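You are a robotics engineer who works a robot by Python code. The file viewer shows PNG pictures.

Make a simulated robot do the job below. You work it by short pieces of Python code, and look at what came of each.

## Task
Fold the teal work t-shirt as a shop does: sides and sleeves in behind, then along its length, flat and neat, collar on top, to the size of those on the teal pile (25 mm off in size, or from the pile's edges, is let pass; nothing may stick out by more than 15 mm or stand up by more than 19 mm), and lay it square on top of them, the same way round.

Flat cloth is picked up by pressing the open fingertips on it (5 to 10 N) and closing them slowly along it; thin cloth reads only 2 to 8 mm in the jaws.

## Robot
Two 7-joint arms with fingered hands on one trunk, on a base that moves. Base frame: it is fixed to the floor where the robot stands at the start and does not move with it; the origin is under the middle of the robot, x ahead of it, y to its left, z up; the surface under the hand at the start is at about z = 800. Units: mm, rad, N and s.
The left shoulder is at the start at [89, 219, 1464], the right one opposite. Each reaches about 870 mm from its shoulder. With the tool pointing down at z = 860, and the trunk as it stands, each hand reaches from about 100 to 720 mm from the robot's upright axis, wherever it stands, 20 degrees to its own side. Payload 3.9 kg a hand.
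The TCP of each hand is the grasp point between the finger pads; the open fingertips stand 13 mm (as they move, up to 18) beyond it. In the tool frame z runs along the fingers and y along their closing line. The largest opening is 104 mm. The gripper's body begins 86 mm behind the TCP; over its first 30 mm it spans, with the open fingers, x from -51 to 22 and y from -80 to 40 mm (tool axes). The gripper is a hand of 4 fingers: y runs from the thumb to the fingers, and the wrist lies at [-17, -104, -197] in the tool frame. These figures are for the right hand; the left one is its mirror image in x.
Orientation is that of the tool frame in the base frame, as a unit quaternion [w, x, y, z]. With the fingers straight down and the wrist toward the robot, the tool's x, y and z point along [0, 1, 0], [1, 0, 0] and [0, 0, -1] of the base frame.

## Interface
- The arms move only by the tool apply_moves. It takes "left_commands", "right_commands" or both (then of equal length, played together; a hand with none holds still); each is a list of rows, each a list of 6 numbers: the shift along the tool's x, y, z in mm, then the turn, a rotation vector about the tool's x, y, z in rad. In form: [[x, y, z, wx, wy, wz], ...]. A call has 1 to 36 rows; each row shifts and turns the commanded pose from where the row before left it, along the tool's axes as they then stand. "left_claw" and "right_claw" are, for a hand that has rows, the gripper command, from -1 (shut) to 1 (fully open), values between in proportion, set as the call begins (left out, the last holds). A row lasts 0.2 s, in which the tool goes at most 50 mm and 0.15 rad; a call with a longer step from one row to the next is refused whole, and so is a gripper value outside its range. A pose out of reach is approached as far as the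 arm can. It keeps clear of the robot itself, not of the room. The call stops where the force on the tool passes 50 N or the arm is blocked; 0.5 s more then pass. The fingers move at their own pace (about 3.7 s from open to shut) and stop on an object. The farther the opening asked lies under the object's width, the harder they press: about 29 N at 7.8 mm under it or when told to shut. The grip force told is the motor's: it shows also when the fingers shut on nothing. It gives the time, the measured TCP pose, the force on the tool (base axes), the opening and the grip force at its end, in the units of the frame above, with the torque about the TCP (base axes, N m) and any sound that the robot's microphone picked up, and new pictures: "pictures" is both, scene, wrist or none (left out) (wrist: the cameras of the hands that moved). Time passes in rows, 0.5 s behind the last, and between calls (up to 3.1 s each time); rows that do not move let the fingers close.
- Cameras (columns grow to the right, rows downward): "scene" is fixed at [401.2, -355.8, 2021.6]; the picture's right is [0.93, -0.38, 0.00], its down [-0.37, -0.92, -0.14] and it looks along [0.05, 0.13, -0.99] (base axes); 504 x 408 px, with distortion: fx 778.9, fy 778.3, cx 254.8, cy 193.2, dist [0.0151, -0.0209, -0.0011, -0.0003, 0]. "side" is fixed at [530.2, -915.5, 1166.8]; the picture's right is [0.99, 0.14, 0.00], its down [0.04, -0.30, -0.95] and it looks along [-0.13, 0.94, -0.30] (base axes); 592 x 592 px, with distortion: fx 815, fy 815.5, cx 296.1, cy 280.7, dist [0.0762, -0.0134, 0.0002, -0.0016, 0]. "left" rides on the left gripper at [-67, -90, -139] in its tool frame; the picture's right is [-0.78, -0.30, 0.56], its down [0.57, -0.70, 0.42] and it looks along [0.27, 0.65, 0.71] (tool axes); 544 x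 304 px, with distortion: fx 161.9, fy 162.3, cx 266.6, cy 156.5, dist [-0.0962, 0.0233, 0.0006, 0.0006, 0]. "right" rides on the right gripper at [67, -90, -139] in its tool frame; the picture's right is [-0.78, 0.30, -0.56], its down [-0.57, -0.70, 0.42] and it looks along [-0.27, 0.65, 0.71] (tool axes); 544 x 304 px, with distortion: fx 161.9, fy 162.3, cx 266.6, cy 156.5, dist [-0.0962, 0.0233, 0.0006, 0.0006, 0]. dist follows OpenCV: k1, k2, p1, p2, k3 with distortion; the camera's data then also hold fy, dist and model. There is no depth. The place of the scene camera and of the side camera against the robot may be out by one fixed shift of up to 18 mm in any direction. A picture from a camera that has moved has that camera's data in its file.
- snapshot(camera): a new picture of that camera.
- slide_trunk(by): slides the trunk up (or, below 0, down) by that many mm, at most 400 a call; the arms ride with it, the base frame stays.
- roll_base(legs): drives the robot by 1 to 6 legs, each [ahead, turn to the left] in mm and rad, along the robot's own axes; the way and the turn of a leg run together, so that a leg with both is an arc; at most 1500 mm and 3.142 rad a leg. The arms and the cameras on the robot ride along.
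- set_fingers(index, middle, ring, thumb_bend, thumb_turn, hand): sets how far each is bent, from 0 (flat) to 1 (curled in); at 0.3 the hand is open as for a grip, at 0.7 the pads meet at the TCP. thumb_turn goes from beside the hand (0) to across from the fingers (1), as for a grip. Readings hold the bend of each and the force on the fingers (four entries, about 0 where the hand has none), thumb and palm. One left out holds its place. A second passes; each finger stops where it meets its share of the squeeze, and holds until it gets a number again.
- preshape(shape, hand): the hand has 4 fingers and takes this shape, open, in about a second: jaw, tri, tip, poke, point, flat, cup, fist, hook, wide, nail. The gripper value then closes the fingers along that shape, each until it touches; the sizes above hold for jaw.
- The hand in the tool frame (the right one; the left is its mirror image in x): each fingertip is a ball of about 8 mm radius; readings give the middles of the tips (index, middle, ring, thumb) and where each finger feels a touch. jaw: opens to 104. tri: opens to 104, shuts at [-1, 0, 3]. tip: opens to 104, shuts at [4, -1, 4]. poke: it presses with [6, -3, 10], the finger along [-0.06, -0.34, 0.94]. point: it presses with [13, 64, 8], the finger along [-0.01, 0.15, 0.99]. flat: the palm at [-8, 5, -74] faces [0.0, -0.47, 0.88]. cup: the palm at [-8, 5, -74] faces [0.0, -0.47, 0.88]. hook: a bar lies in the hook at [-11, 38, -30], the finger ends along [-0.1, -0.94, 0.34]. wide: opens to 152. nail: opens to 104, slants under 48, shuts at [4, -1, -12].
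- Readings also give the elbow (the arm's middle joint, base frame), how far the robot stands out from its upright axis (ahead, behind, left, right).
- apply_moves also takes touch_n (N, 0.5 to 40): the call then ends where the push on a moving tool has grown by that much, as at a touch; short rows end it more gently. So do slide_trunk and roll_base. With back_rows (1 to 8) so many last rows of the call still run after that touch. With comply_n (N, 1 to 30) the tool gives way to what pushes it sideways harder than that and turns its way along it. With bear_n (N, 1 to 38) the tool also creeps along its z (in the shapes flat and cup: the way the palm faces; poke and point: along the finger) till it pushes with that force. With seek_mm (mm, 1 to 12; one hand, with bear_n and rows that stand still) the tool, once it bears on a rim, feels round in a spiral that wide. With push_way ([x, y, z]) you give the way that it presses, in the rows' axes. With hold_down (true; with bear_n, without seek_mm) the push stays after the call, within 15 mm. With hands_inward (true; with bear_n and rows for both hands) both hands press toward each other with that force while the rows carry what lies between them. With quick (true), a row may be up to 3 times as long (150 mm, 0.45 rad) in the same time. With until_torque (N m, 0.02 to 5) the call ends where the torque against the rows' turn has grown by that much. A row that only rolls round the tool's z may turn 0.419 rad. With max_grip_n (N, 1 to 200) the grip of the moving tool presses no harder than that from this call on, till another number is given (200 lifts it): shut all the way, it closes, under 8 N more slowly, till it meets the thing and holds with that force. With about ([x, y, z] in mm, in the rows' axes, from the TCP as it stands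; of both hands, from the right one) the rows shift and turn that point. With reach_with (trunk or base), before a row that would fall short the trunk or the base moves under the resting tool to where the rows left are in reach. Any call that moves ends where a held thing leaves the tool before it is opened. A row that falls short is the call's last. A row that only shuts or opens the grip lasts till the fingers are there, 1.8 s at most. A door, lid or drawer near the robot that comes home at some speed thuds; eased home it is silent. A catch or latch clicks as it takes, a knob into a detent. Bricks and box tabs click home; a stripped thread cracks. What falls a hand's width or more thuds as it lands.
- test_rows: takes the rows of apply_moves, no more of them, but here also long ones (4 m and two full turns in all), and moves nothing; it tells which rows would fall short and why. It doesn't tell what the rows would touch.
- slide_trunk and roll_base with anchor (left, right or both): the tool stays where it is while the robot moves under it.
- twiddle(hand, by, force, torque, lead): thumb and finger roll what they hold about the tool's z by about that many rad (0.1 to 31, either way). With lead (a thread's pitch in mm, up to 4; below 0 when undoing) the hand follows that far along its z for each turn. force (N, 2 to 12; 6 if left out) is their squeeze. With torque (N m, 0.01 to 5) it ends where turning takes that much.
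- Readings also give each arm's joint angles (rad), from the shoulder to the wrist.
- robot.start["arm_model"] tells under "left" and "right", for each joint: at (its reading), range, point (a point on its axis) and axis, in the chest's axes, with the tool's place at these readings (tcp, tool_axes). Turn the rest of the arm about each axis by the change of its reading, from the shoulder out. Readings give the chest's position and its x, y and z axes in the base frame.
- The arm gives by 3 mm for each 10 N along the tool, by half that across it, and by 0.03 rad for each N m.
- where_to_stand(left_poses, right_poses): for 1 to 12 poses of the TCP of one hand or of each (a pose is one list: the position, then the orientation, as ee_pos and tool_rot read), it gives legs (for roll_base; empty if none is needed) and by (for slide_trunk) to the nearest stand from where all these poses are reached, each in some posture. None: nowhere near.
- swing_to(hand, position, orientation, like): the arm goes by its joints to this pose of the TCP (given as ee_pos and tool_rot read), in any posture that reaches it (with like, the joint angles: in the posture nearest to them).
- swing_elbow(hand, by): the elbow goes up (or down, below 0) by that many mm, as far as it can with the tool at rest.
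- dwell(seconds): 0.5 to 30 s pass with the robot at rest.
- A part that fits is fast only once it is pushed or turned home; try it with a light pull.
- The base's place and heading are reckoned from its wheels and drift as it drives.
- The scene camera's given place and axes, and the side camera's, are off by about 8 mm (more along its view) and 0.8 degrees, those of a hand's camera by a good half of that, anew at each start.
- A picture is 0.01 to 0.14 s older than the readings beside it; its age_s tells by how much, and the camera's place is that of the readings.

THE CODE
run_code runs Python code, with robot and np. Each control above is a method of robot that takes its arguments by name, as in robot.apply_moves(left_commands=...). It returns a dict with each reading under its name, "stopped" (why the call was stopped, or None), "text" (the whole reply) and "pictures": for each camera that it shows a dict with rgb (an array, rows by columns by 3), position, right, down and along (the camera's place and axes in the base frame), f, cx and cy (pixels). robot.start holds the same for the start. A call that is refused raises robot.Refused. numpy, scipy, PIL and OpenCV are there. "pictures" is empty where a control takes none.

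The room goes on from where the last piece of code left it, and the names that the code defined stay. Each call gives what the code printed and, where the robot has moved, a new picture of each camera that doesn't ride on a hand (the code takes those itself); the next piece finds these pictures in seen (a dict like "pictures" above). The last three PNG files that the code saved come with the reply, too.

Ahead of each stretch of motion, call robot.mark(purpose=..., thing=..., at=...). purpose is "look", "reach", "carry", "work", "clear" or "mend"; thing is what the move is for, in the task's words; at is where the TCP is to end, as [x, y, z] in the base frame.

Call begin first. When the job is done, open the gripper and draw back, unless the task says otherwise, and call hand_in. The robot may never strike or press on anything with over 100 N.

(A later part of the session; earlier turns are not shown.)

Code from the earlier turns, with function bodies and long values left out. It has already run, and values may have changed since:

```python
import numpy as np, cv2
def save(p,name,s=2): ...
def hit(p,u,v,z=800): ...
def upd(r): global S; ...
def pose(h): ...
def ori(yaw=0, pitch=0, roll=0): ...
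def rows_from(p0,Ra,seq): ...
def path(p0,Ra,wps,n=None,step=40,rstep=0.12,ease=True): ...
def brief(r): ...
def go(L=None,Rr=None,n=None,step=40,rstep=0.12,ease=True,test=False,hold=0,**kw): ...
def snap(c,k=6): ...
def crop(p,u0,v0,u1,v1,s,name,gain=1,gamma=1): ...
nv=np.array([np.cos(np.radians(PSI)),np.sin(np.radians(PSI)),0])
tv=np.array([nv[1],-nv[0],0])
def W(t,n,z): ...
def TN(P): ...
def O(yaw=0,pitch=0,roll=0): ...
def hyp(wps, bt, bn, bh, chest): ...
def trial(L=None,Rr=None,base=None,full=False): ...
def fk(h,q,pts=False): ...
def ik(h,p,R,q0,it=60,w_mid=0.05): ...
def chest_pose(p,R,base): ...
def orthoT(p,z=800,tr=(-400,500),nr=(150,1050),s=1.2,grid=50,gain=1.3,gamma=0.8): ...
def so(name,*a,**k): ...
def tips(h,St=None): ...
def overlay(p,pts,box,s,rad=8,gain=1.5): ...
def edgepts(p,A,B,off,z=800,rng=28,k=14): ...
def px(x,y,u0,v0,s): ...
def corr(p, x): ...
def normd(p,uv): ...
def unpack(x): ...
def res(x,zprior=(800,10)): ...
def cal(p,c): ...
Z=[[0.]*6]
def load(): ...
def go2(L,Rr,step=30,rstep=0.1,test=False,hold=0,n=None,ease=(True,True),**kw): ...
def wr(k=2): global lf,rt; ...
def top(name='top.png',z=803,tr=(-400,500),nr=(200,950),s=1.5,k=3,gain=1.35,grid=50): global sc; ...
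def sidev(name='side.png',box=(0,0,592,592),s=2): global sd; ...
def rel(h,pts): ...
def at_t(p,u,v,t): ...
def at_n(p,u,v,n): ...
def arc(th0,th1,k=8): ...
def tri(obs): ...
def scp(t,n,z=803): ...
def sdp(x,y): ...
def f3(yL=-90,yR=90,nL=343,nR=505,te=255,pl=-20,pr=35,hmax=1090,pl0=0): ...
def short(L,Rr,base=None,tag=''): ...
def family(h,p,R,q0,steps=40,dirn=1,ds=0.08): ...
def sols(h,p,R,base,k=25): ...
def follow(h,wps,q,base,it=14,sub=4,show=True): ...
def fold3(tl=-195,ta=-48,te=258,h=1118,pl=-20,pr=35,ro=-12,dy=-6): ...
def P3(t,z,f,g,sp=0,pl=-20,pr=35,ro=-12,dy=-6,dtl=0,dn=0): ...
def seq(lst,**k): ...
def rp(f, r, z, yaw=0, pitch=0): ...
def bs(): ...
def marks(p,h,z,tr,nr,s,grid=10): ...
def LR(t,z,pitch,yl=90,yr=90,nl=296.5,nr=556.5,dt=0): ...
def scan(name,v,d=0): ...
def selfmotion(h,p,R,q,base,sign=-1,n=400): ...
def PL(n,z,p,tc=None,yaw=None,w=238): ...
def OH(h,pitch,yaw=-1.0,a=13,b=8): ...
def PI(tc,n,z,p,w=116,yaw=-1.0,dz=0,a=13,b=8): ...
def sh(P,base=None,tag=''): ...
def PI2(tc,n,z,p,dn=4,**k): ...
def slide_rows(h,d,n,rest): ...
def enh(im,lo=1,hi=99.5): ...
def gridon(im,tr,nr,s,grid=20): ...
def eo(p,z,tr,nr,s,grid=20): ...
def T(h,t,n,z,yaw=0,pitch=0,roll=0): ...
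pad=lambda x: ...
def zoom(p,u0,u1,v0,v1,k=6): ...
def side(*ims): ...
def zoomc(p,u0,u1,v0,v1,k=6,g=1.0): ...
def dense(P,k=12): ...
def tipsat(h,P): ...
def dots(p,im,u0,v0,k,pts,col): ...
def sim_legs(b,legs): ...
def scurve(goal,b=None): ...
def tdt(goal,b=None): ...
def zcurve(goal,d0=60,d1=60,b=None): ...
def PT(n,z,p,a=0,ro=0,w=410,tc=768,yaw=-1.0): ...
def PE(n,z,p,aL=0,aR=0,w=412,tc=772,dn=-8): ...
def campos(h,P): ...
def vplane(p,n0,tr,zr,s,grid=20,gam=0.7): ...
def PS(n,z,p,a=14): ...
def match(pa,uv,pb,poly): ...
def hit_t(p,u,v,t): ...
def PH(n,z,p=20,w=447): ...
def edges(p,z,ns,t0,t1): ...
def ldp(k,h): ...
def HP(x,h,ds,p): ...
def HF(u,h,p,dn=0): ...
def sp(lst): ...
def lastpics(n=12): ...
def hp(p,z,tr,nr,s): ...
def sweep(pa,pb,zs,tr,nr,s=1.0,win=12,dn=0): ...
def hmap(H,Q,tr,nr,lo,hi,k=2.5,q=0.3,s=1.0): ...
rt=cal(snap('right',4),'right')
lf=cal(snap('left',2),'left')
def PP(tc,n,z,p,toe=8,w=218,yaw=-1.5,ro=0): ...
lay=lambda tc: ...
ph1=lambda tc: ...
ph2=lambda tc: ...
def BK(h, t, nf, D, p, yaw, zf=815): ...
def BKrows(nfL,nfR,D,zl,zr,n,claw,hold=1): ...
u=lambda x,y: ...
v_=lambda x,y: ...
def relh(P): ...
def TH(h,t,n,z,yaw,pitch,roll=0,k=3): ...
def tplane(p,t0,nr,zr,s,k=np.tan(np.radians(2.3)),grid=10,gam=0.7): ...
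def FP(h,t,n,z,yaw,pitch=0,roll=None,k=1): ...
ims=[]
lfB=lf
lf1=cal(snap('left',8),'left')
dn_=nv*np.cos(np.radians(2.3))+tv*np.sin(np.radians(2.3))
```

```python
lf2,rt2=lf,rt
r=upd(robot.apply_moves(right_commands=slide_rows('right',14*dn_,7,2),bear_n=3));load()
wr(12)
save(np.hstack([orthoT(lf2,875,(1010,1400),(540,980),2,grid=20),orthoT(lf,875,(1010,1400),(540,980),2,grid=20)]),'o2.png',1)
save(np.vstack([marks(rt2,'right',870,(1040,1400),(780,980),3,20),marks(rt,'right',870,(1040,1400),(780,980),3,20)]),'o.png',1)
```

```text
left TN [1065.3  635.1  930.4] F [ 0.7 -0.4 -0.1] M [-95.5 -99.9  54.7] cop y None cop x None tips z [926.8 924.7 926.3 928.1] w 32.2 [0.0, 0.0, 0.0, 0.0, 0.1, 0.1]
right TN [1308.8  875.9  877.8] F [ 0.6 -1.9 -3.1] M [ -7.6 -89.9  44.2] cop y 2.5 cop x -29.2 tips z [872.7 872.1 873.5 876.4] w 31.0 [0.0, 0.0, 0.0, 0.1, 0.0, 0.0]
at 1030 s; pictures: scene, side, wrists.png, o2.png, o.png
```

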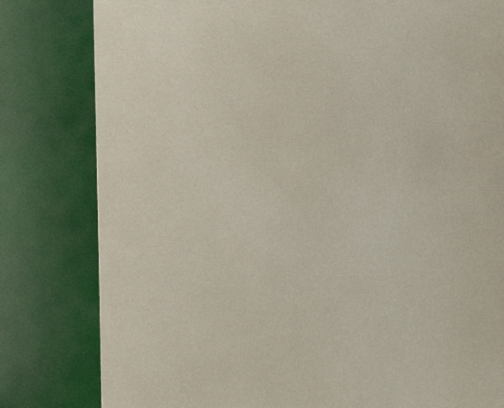

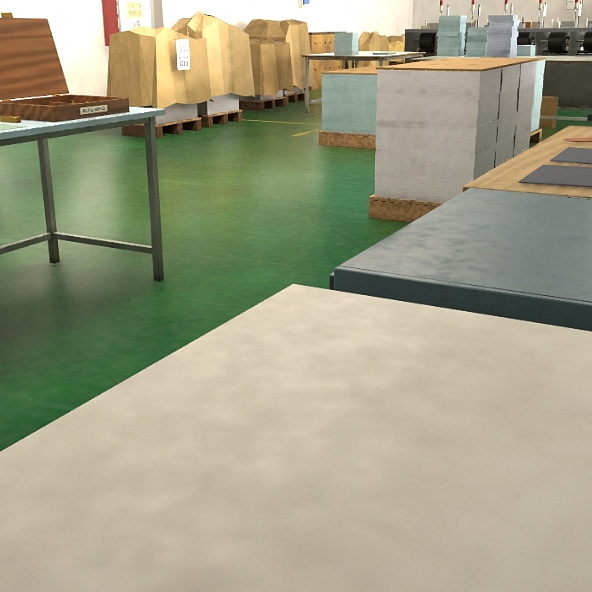

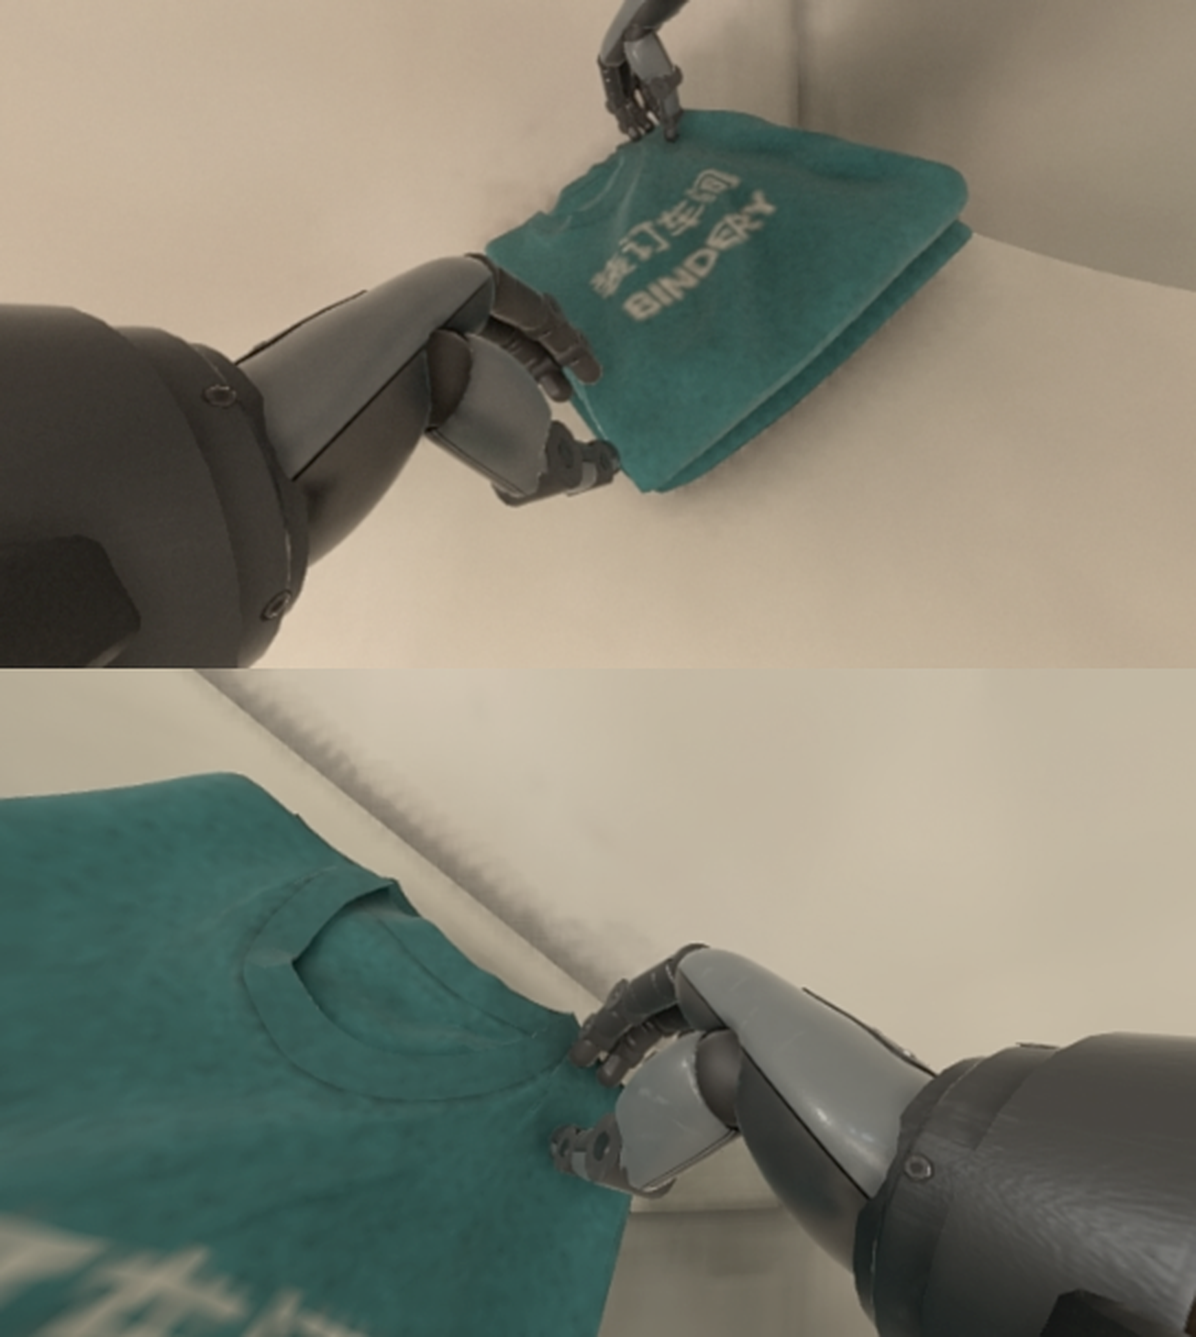

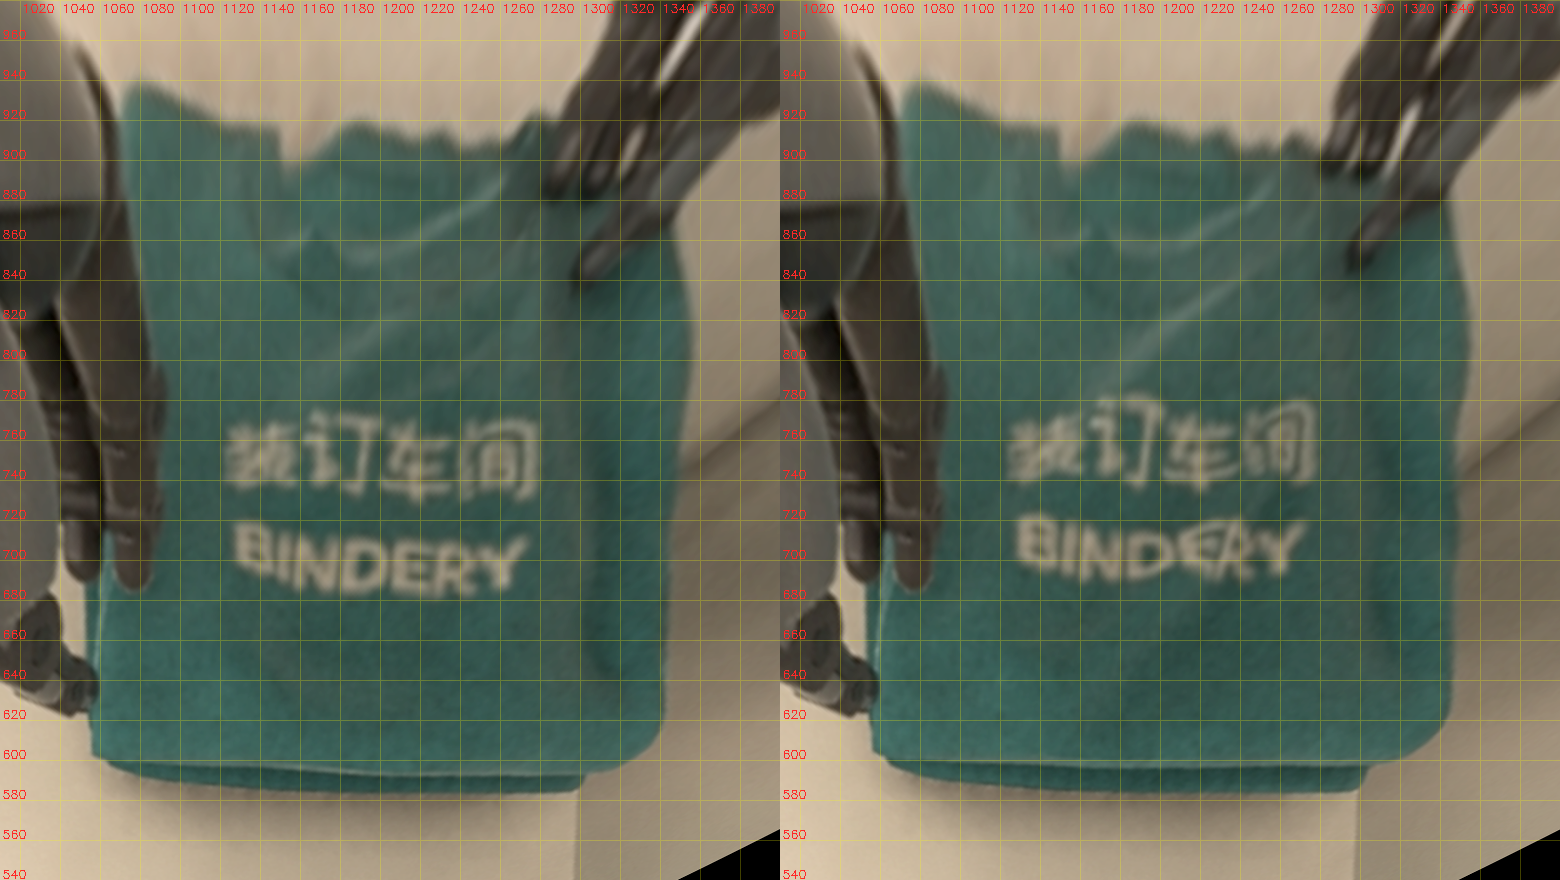

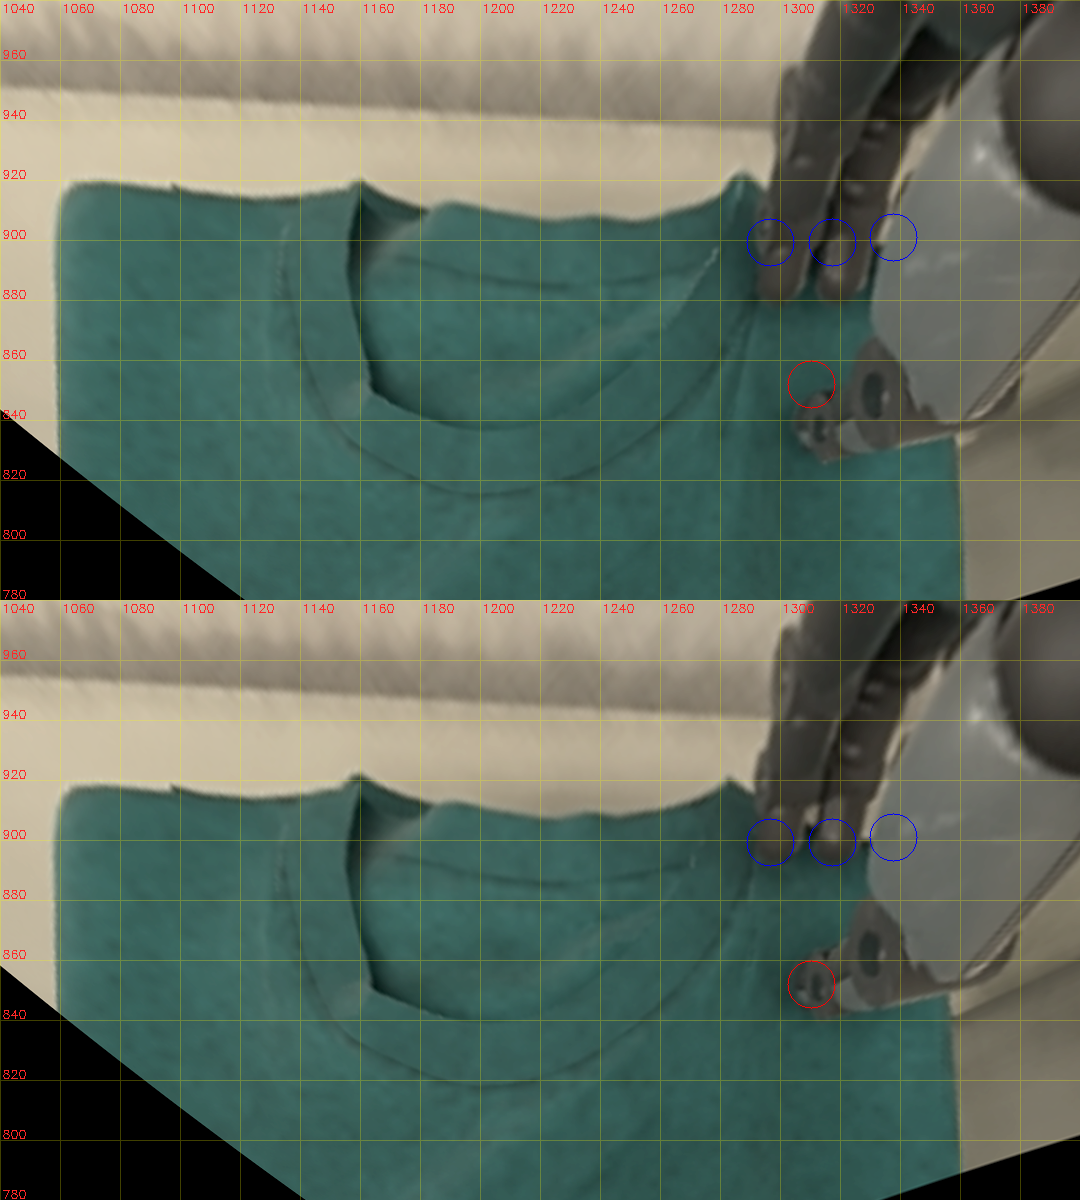

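```python
lf3,rt3=lf,rt
pr=TN(tips('right')[1])
Rw=[FP('right',pr[0],pr[1]+1,905,4,-3),FP('right',1275,895,922,2,-6),FP('right',1232,885,920,-2,-10)]
go(Rr=Rw,step=18,hold=2)
wr(14)
save(np.hstack([orthoT(lfB,875,(1010,1400),(540,980),2,grid=20),orthoT(lf,875,(1010,1400),(540,980),2,grid=20)]),'o2.png',1)
save(marks(rt,'right',870,(1040,1400),(740,980),3.5,20),'o.png',1);print(TN(rt['position']))
```

```text
stopped: None
left pos [  243.6 -1216.6   930.1] F [0.2, 0.9, -0.1] w 32.2 gf 0.0
right pos [  407.  -1440.1   926.5] F [0.3, 0.5, -0.1] w 32.2 gf 0.1
base [-101.5, -1037.0, -0.388] chest [-102.5, -1040.0, 1333.7] t 1032.7
[1161.4  807.5 1090. ]
at 1033 s; pictures: scene, side, wrists.png, o2.png, o.png
```

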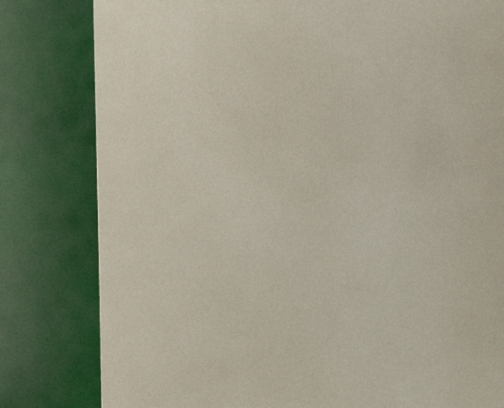

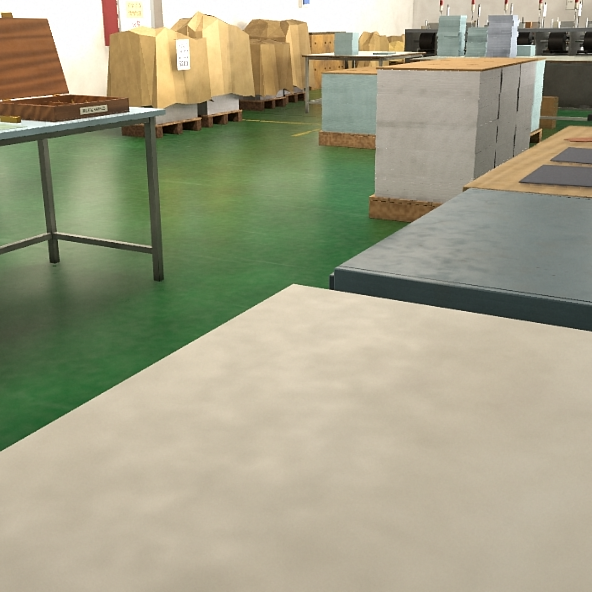

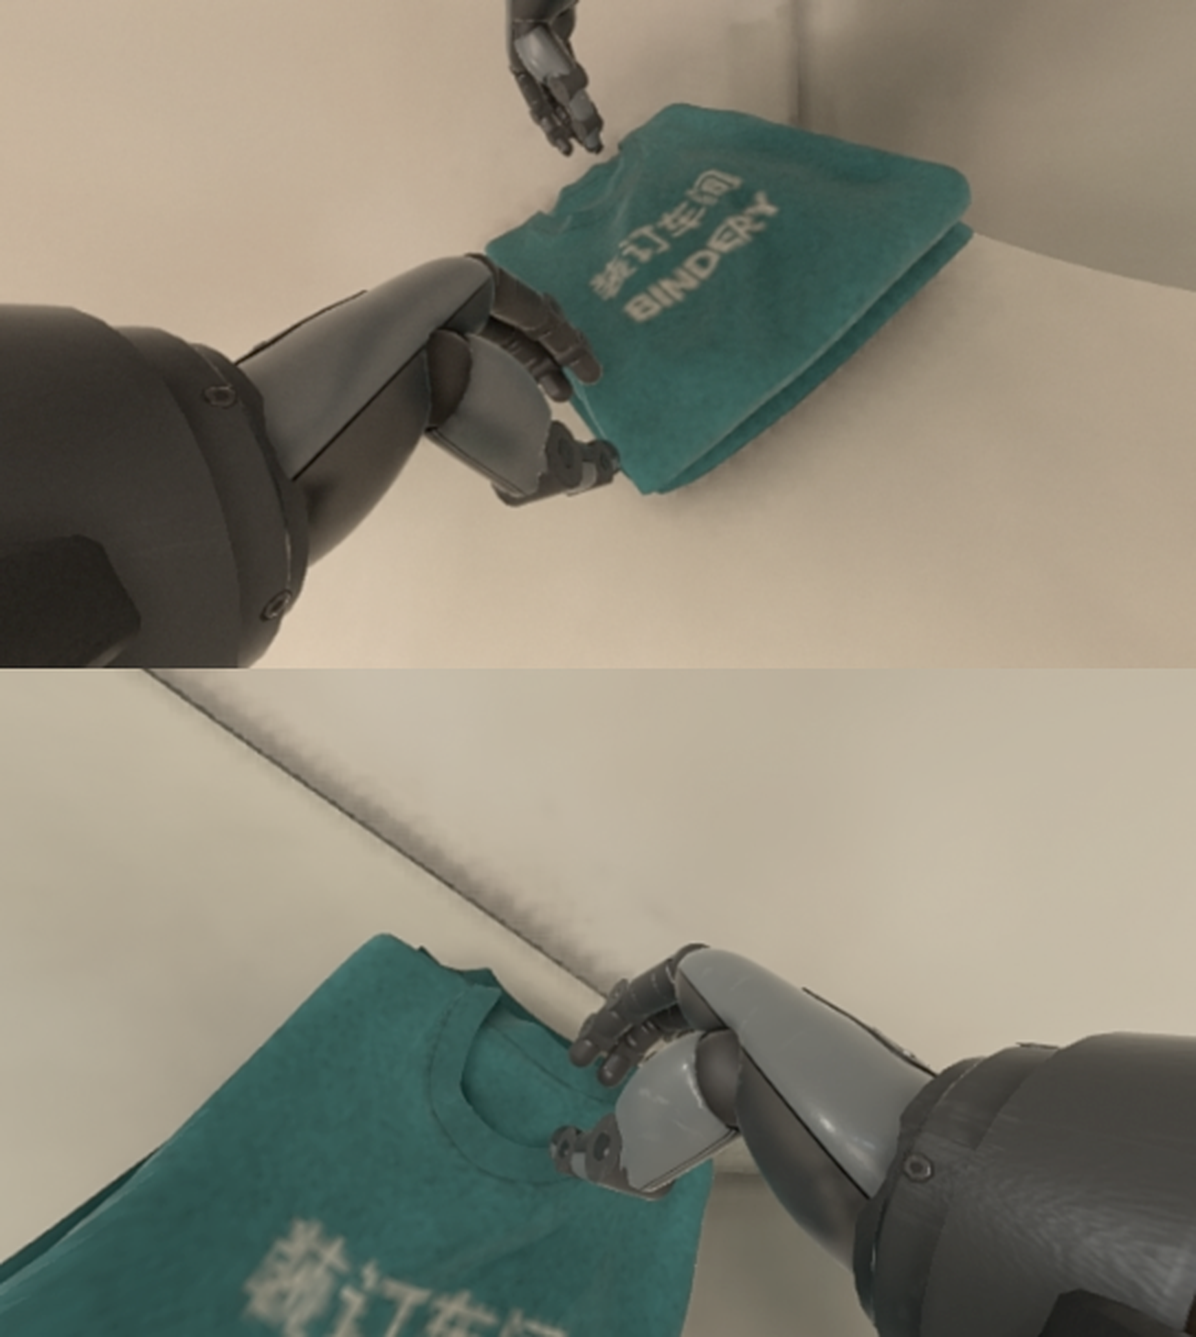

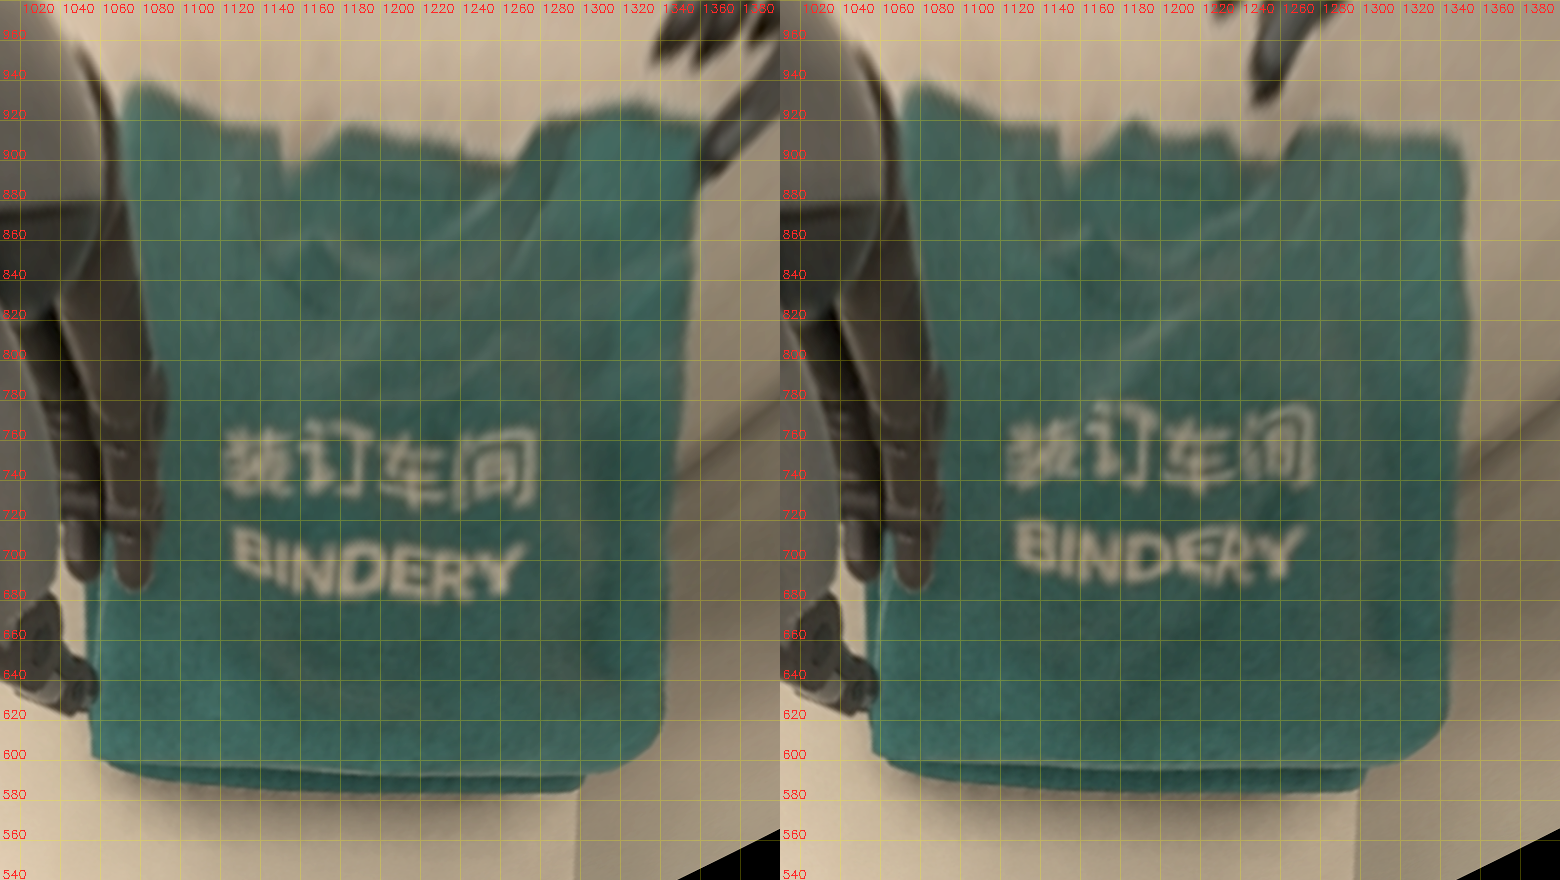

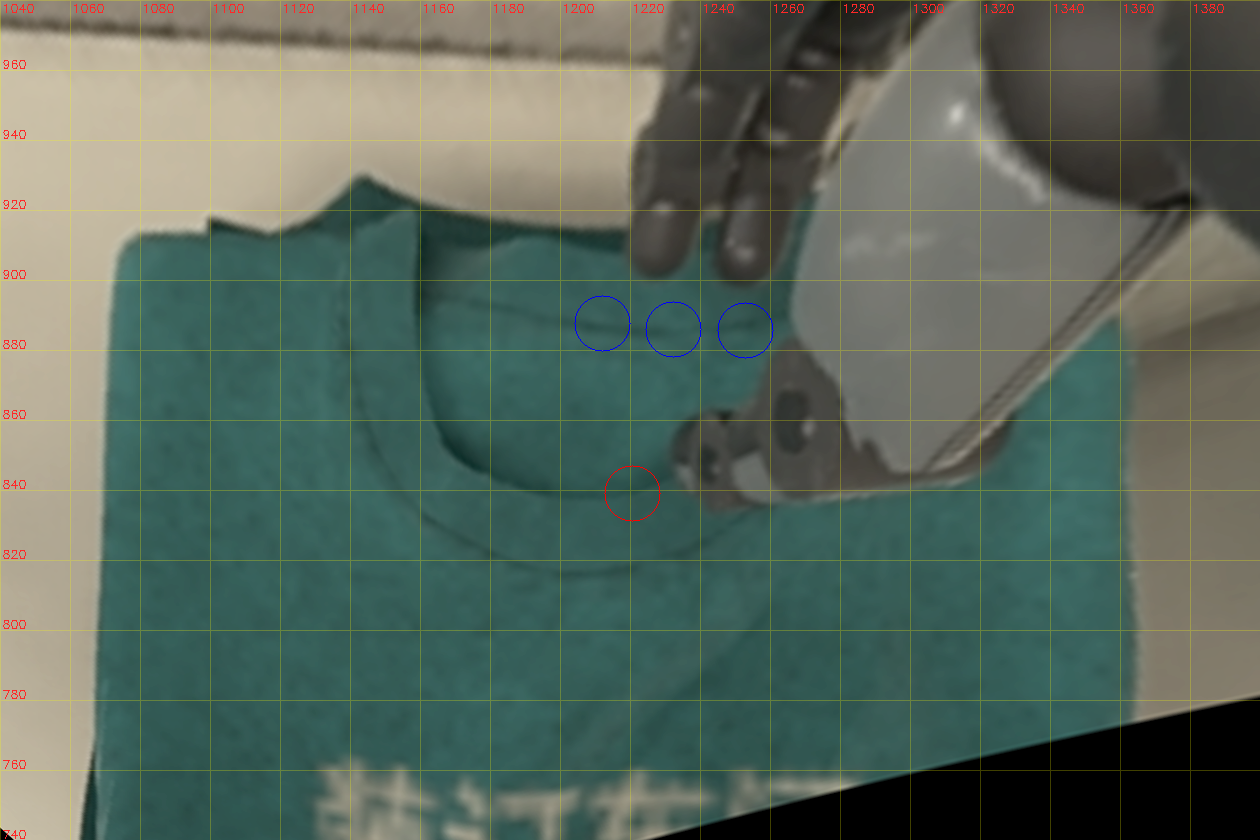

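```python
lf4,rt4=lf,rt
robot.mark(purpose='work',thing='collar of the folded t-shirt, drawn out to the length of the pile',at=list(W(1203,875,878)))
go(Rr=[FP('right',1212,876,898,-2,-3),FP('right',1211,875,880,-2,-3)],step=16)
r=upd(robot.apply_moves(right_commands=Z*7,bear_n=3.5));load()
lf5=cal(snap('left',8),'left');rt5=cal(snap('right',8),'right')
r=upd(robot.apply_moves(right_commands=slide_rows('right',22*dn_,10,2),bear_n=3.5));load()
wr(12)
save(np.hstack([orthoT(lf5,875,(1010,1400),(540,980),2,grid=20),orthoT(lf,875,(1010,1400),(540,980),2,grid=20)]),'o2.png',1)
save(np.vstack([orthoT(rt5,870,(1040,1400),(780,980),3,grid=20),marks(rt,'right',870,(1040,1400),(780,980),3,20)]),'o.png',1)
```

```text
stopped: None
left pos [  243.5 -1216.5   930.1] F [0.1, 0.9, 0.0] w 32.2 gf 0.1
right pos [  403.  -1416.    885.2] F [0.6, 0.2, -0.1] w 32.2 gf 0.0
base [-101.5, -1037.0, -0.388] chest [-102.6, -1040.0, 1334.1] t 1034.3
left TN [1065.4  635.6  930.2] F [ 0.9 -0.2 -0. ] M [-100.9 -130.2   75.9] cop y None cop x None tips z [926.6 924.5 926.1 927.9] w 32.2 [0.0, 0.1, 0.0, 0.0, 0.1, 0.0]
right TN [1199.   852.4  876.2] F [ 0.6  0.2 -1. ] M [ 41.1 -79.5  37.3] cop y None cop x None tips z [871.  870.4 871.8 873.5] w 28.8 [0.1, 0.0, 0.0, 0.0, 0.0, 0.0]
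left TN [1065.3  635.1  930.7] F [ 0.8 -0.4 -0. ] M [-110.5 -124.8   67.1] cop y None cop x None tips z [927.1 925.  926.6 928.4] w 32.2 [0.0, 0.1, 0.0, 0.0, 0.0, 0.0]
right TN [1199.4  872.4  874.2] F [ 0.3 -3.1 -3.7] M [ 40.5 -58.4  15.9] cop y -10.9 cop x -15.7 tips z [869.4 867.9 871.  872.1] w 32.0 [0.1, 0.0, 0.1, 0.1, 0.0, 0.1]
at 1039 s; pictures: scene, side, wrists.png, o2.png, o.png
```

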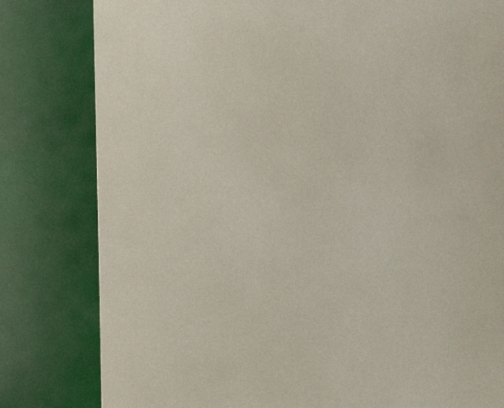

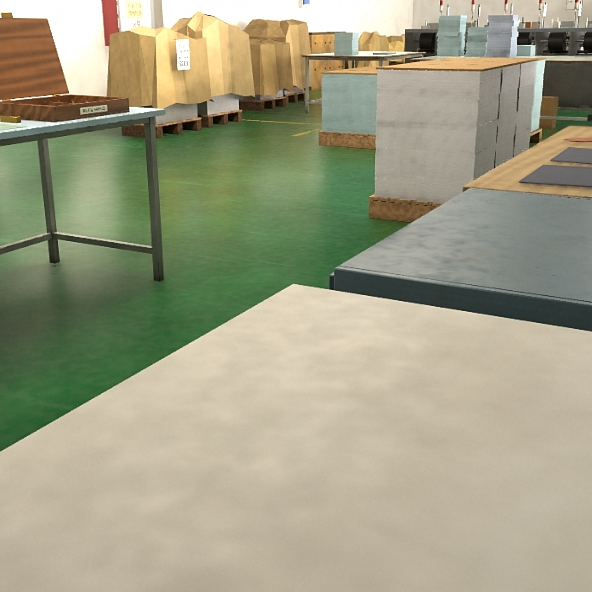

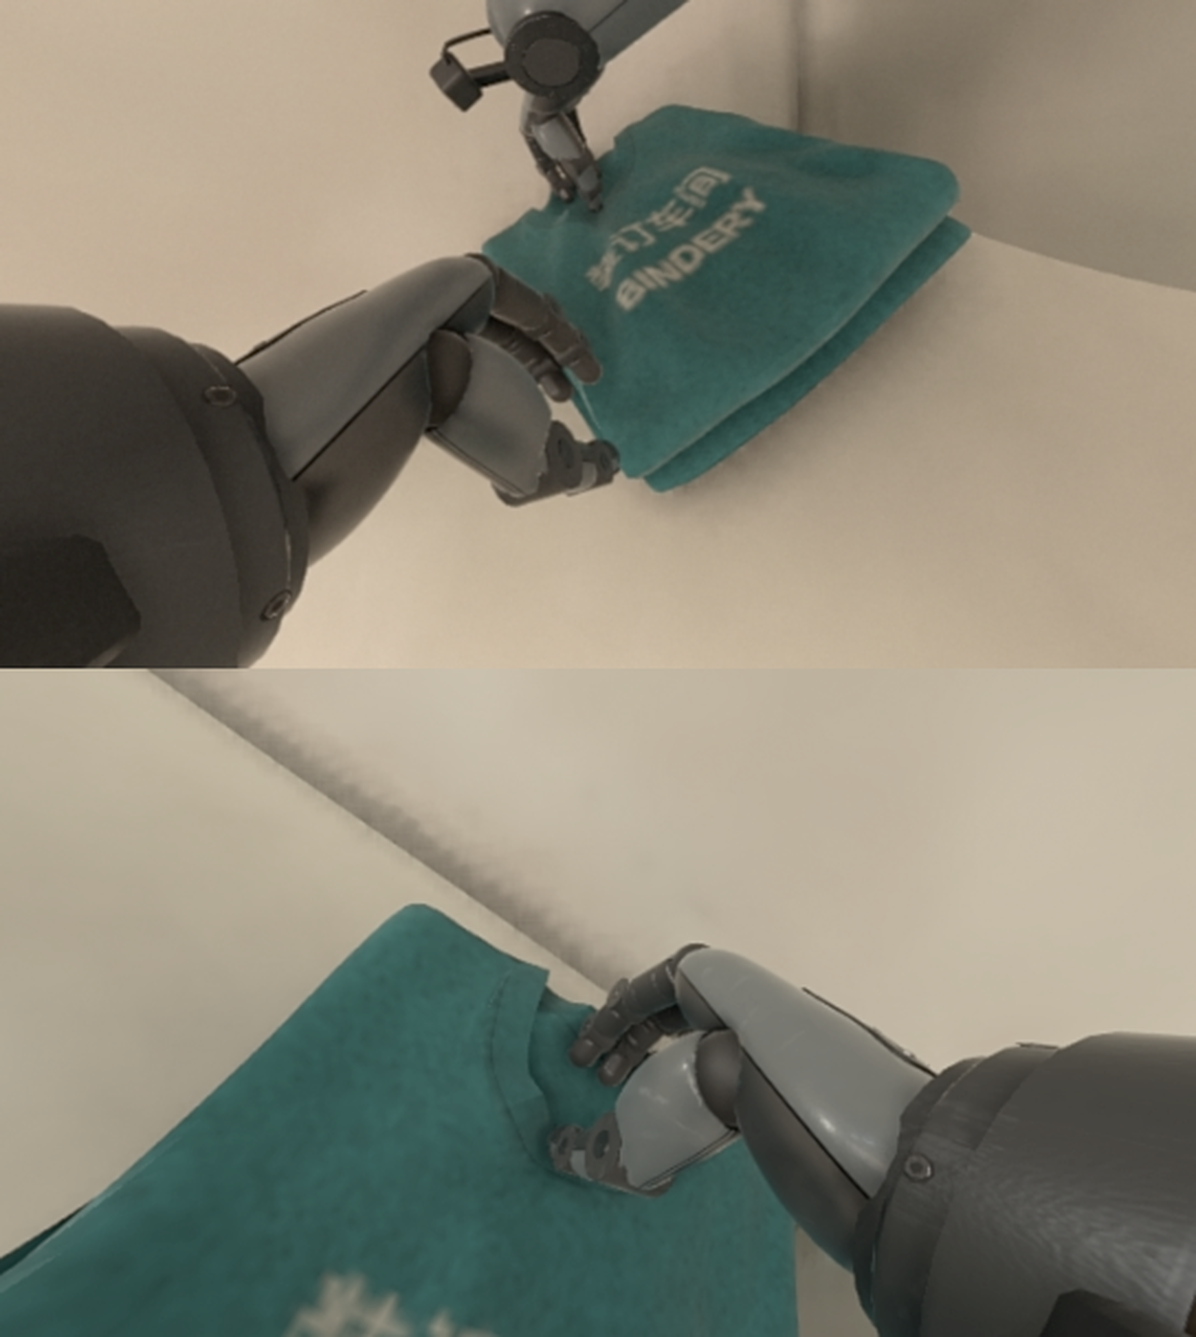

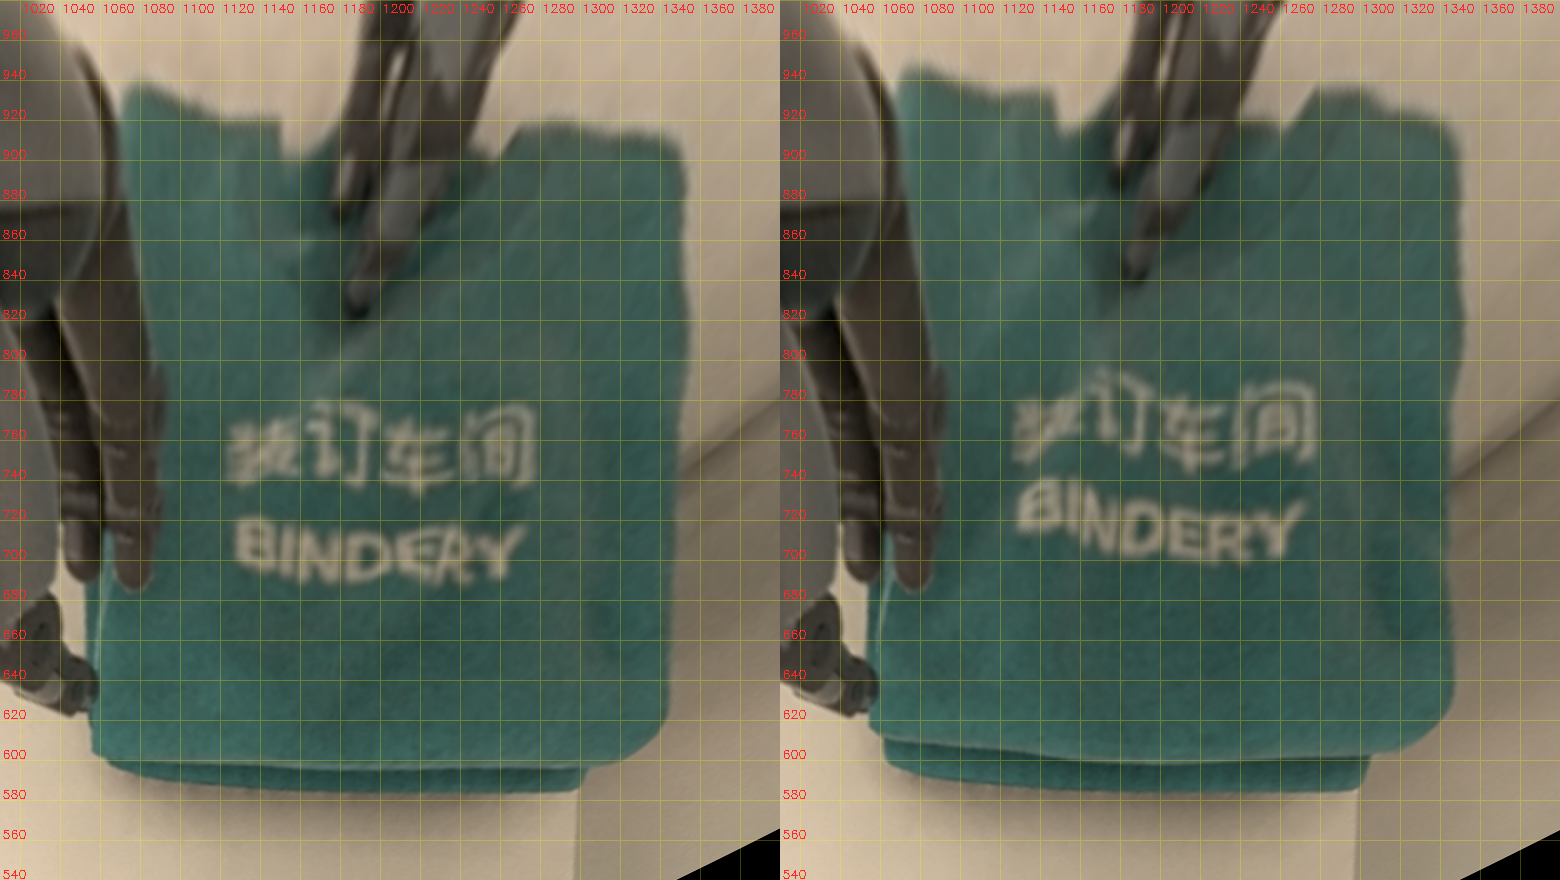

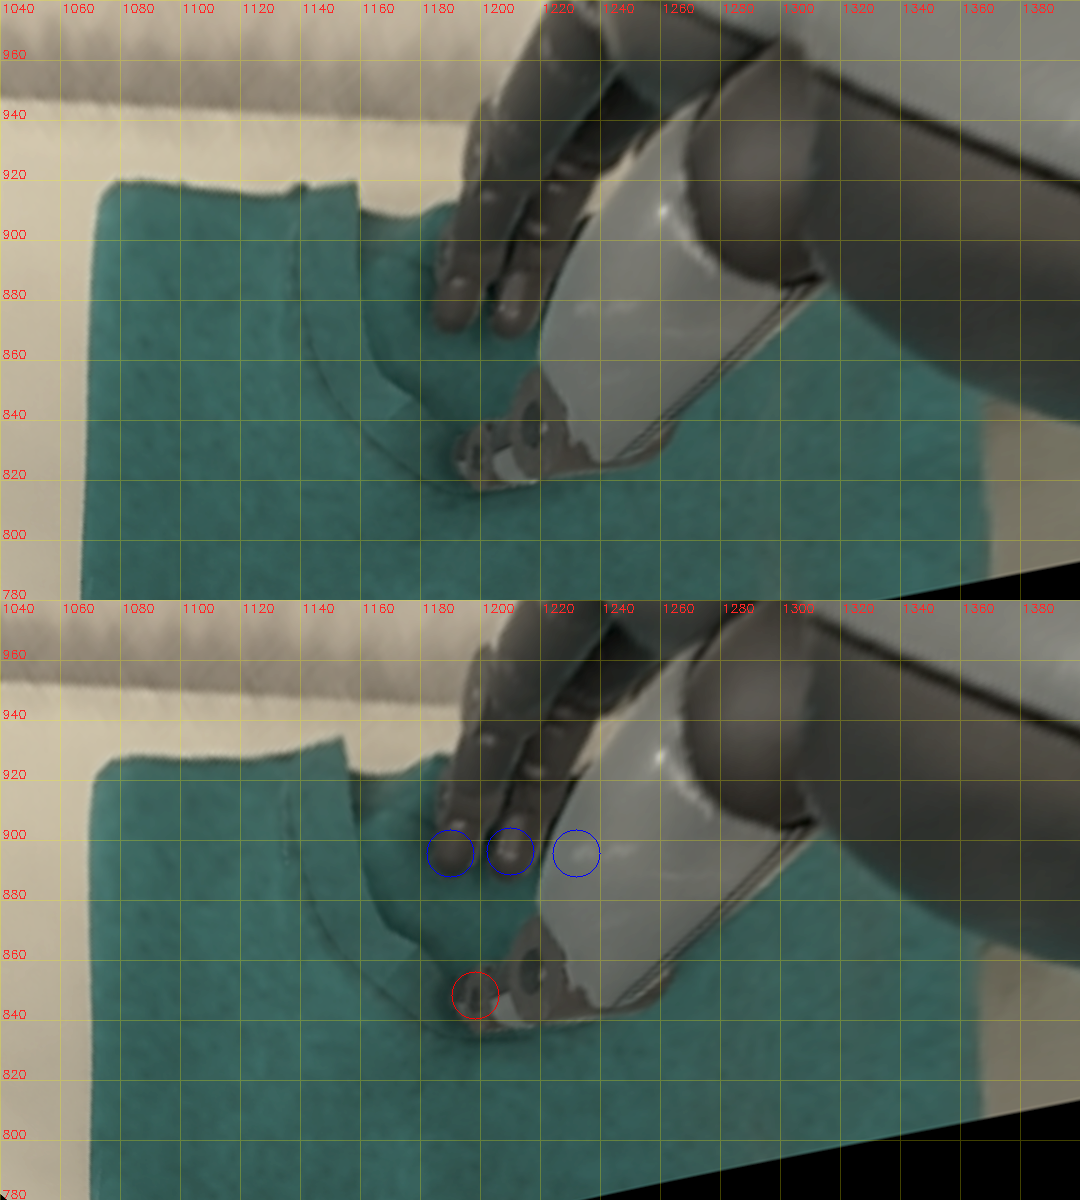

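```python
r=upd(robot.apply_moves(right_commands=slide_rows('right',8*dn_,4,2),bear_n=3.5));load()
pr=TN(tips('right')[1])
Rw=[FP('right',pr[0],pr[1]+1,900,-2,-3),FP('right',1262,893,925,4,-4),FP('right',1325,878,925,10,-4)]
go(Rr=Rw,step=20,hold=2)
wr(16)
save(np.hstack([orthoT(lf4,875,(1010,1400),(540,980),2,grid=20),orthoT(lf,875,(1010,1400),(540,980),2,grid=20)]),'o2.png',1)
save(np.vstack([marks(rt,'right',872,(1040,1400),(760,980),3.5,20),tplane(lf,1320,(580,940),(850,925),3.5)]),'o.png',1);print(TN(rt['position']))
```

```text
left TN [1065.3  635.2  930.7] F [ 0.7 -0.4 -0.1] M [-103.8  -94.4   55.8] cop y None cop x None tips z [927.1 925.  926.6 928.4] w 32.2 [0.0, 0.0, 0.0, 0.1, 0.1, 0.0]
right TN [1199.7  880.9  874.6] F [ 0.8 -2.8 -3.1] M [ 60.4 -87.3  28.8] cop y -19.4 cop x -28.1 tips z [869.9 868.3 871.4 872.5] w 31.0 [0.0, 0.0, 0.0, 0.0, 0.1, 0.0]
stopped: None
left pos [  243.9 -1216.5   930.3] F [0.0, 0.9, 0.0] w 32.2 gf 0.1
right pos [  364.  -1529.1   929.9] F [0.5, 0.5, 0.2] w 31.5 gf 0.1
base [-101.5, -1037.0, -0.388] chest [-102.5, -1039.9, 1333.2] t 1043.2
[1275.3  767.7 1085.8]
at 1043 s; pictures: scene, side, wrists.png, o2.png, o.png
```

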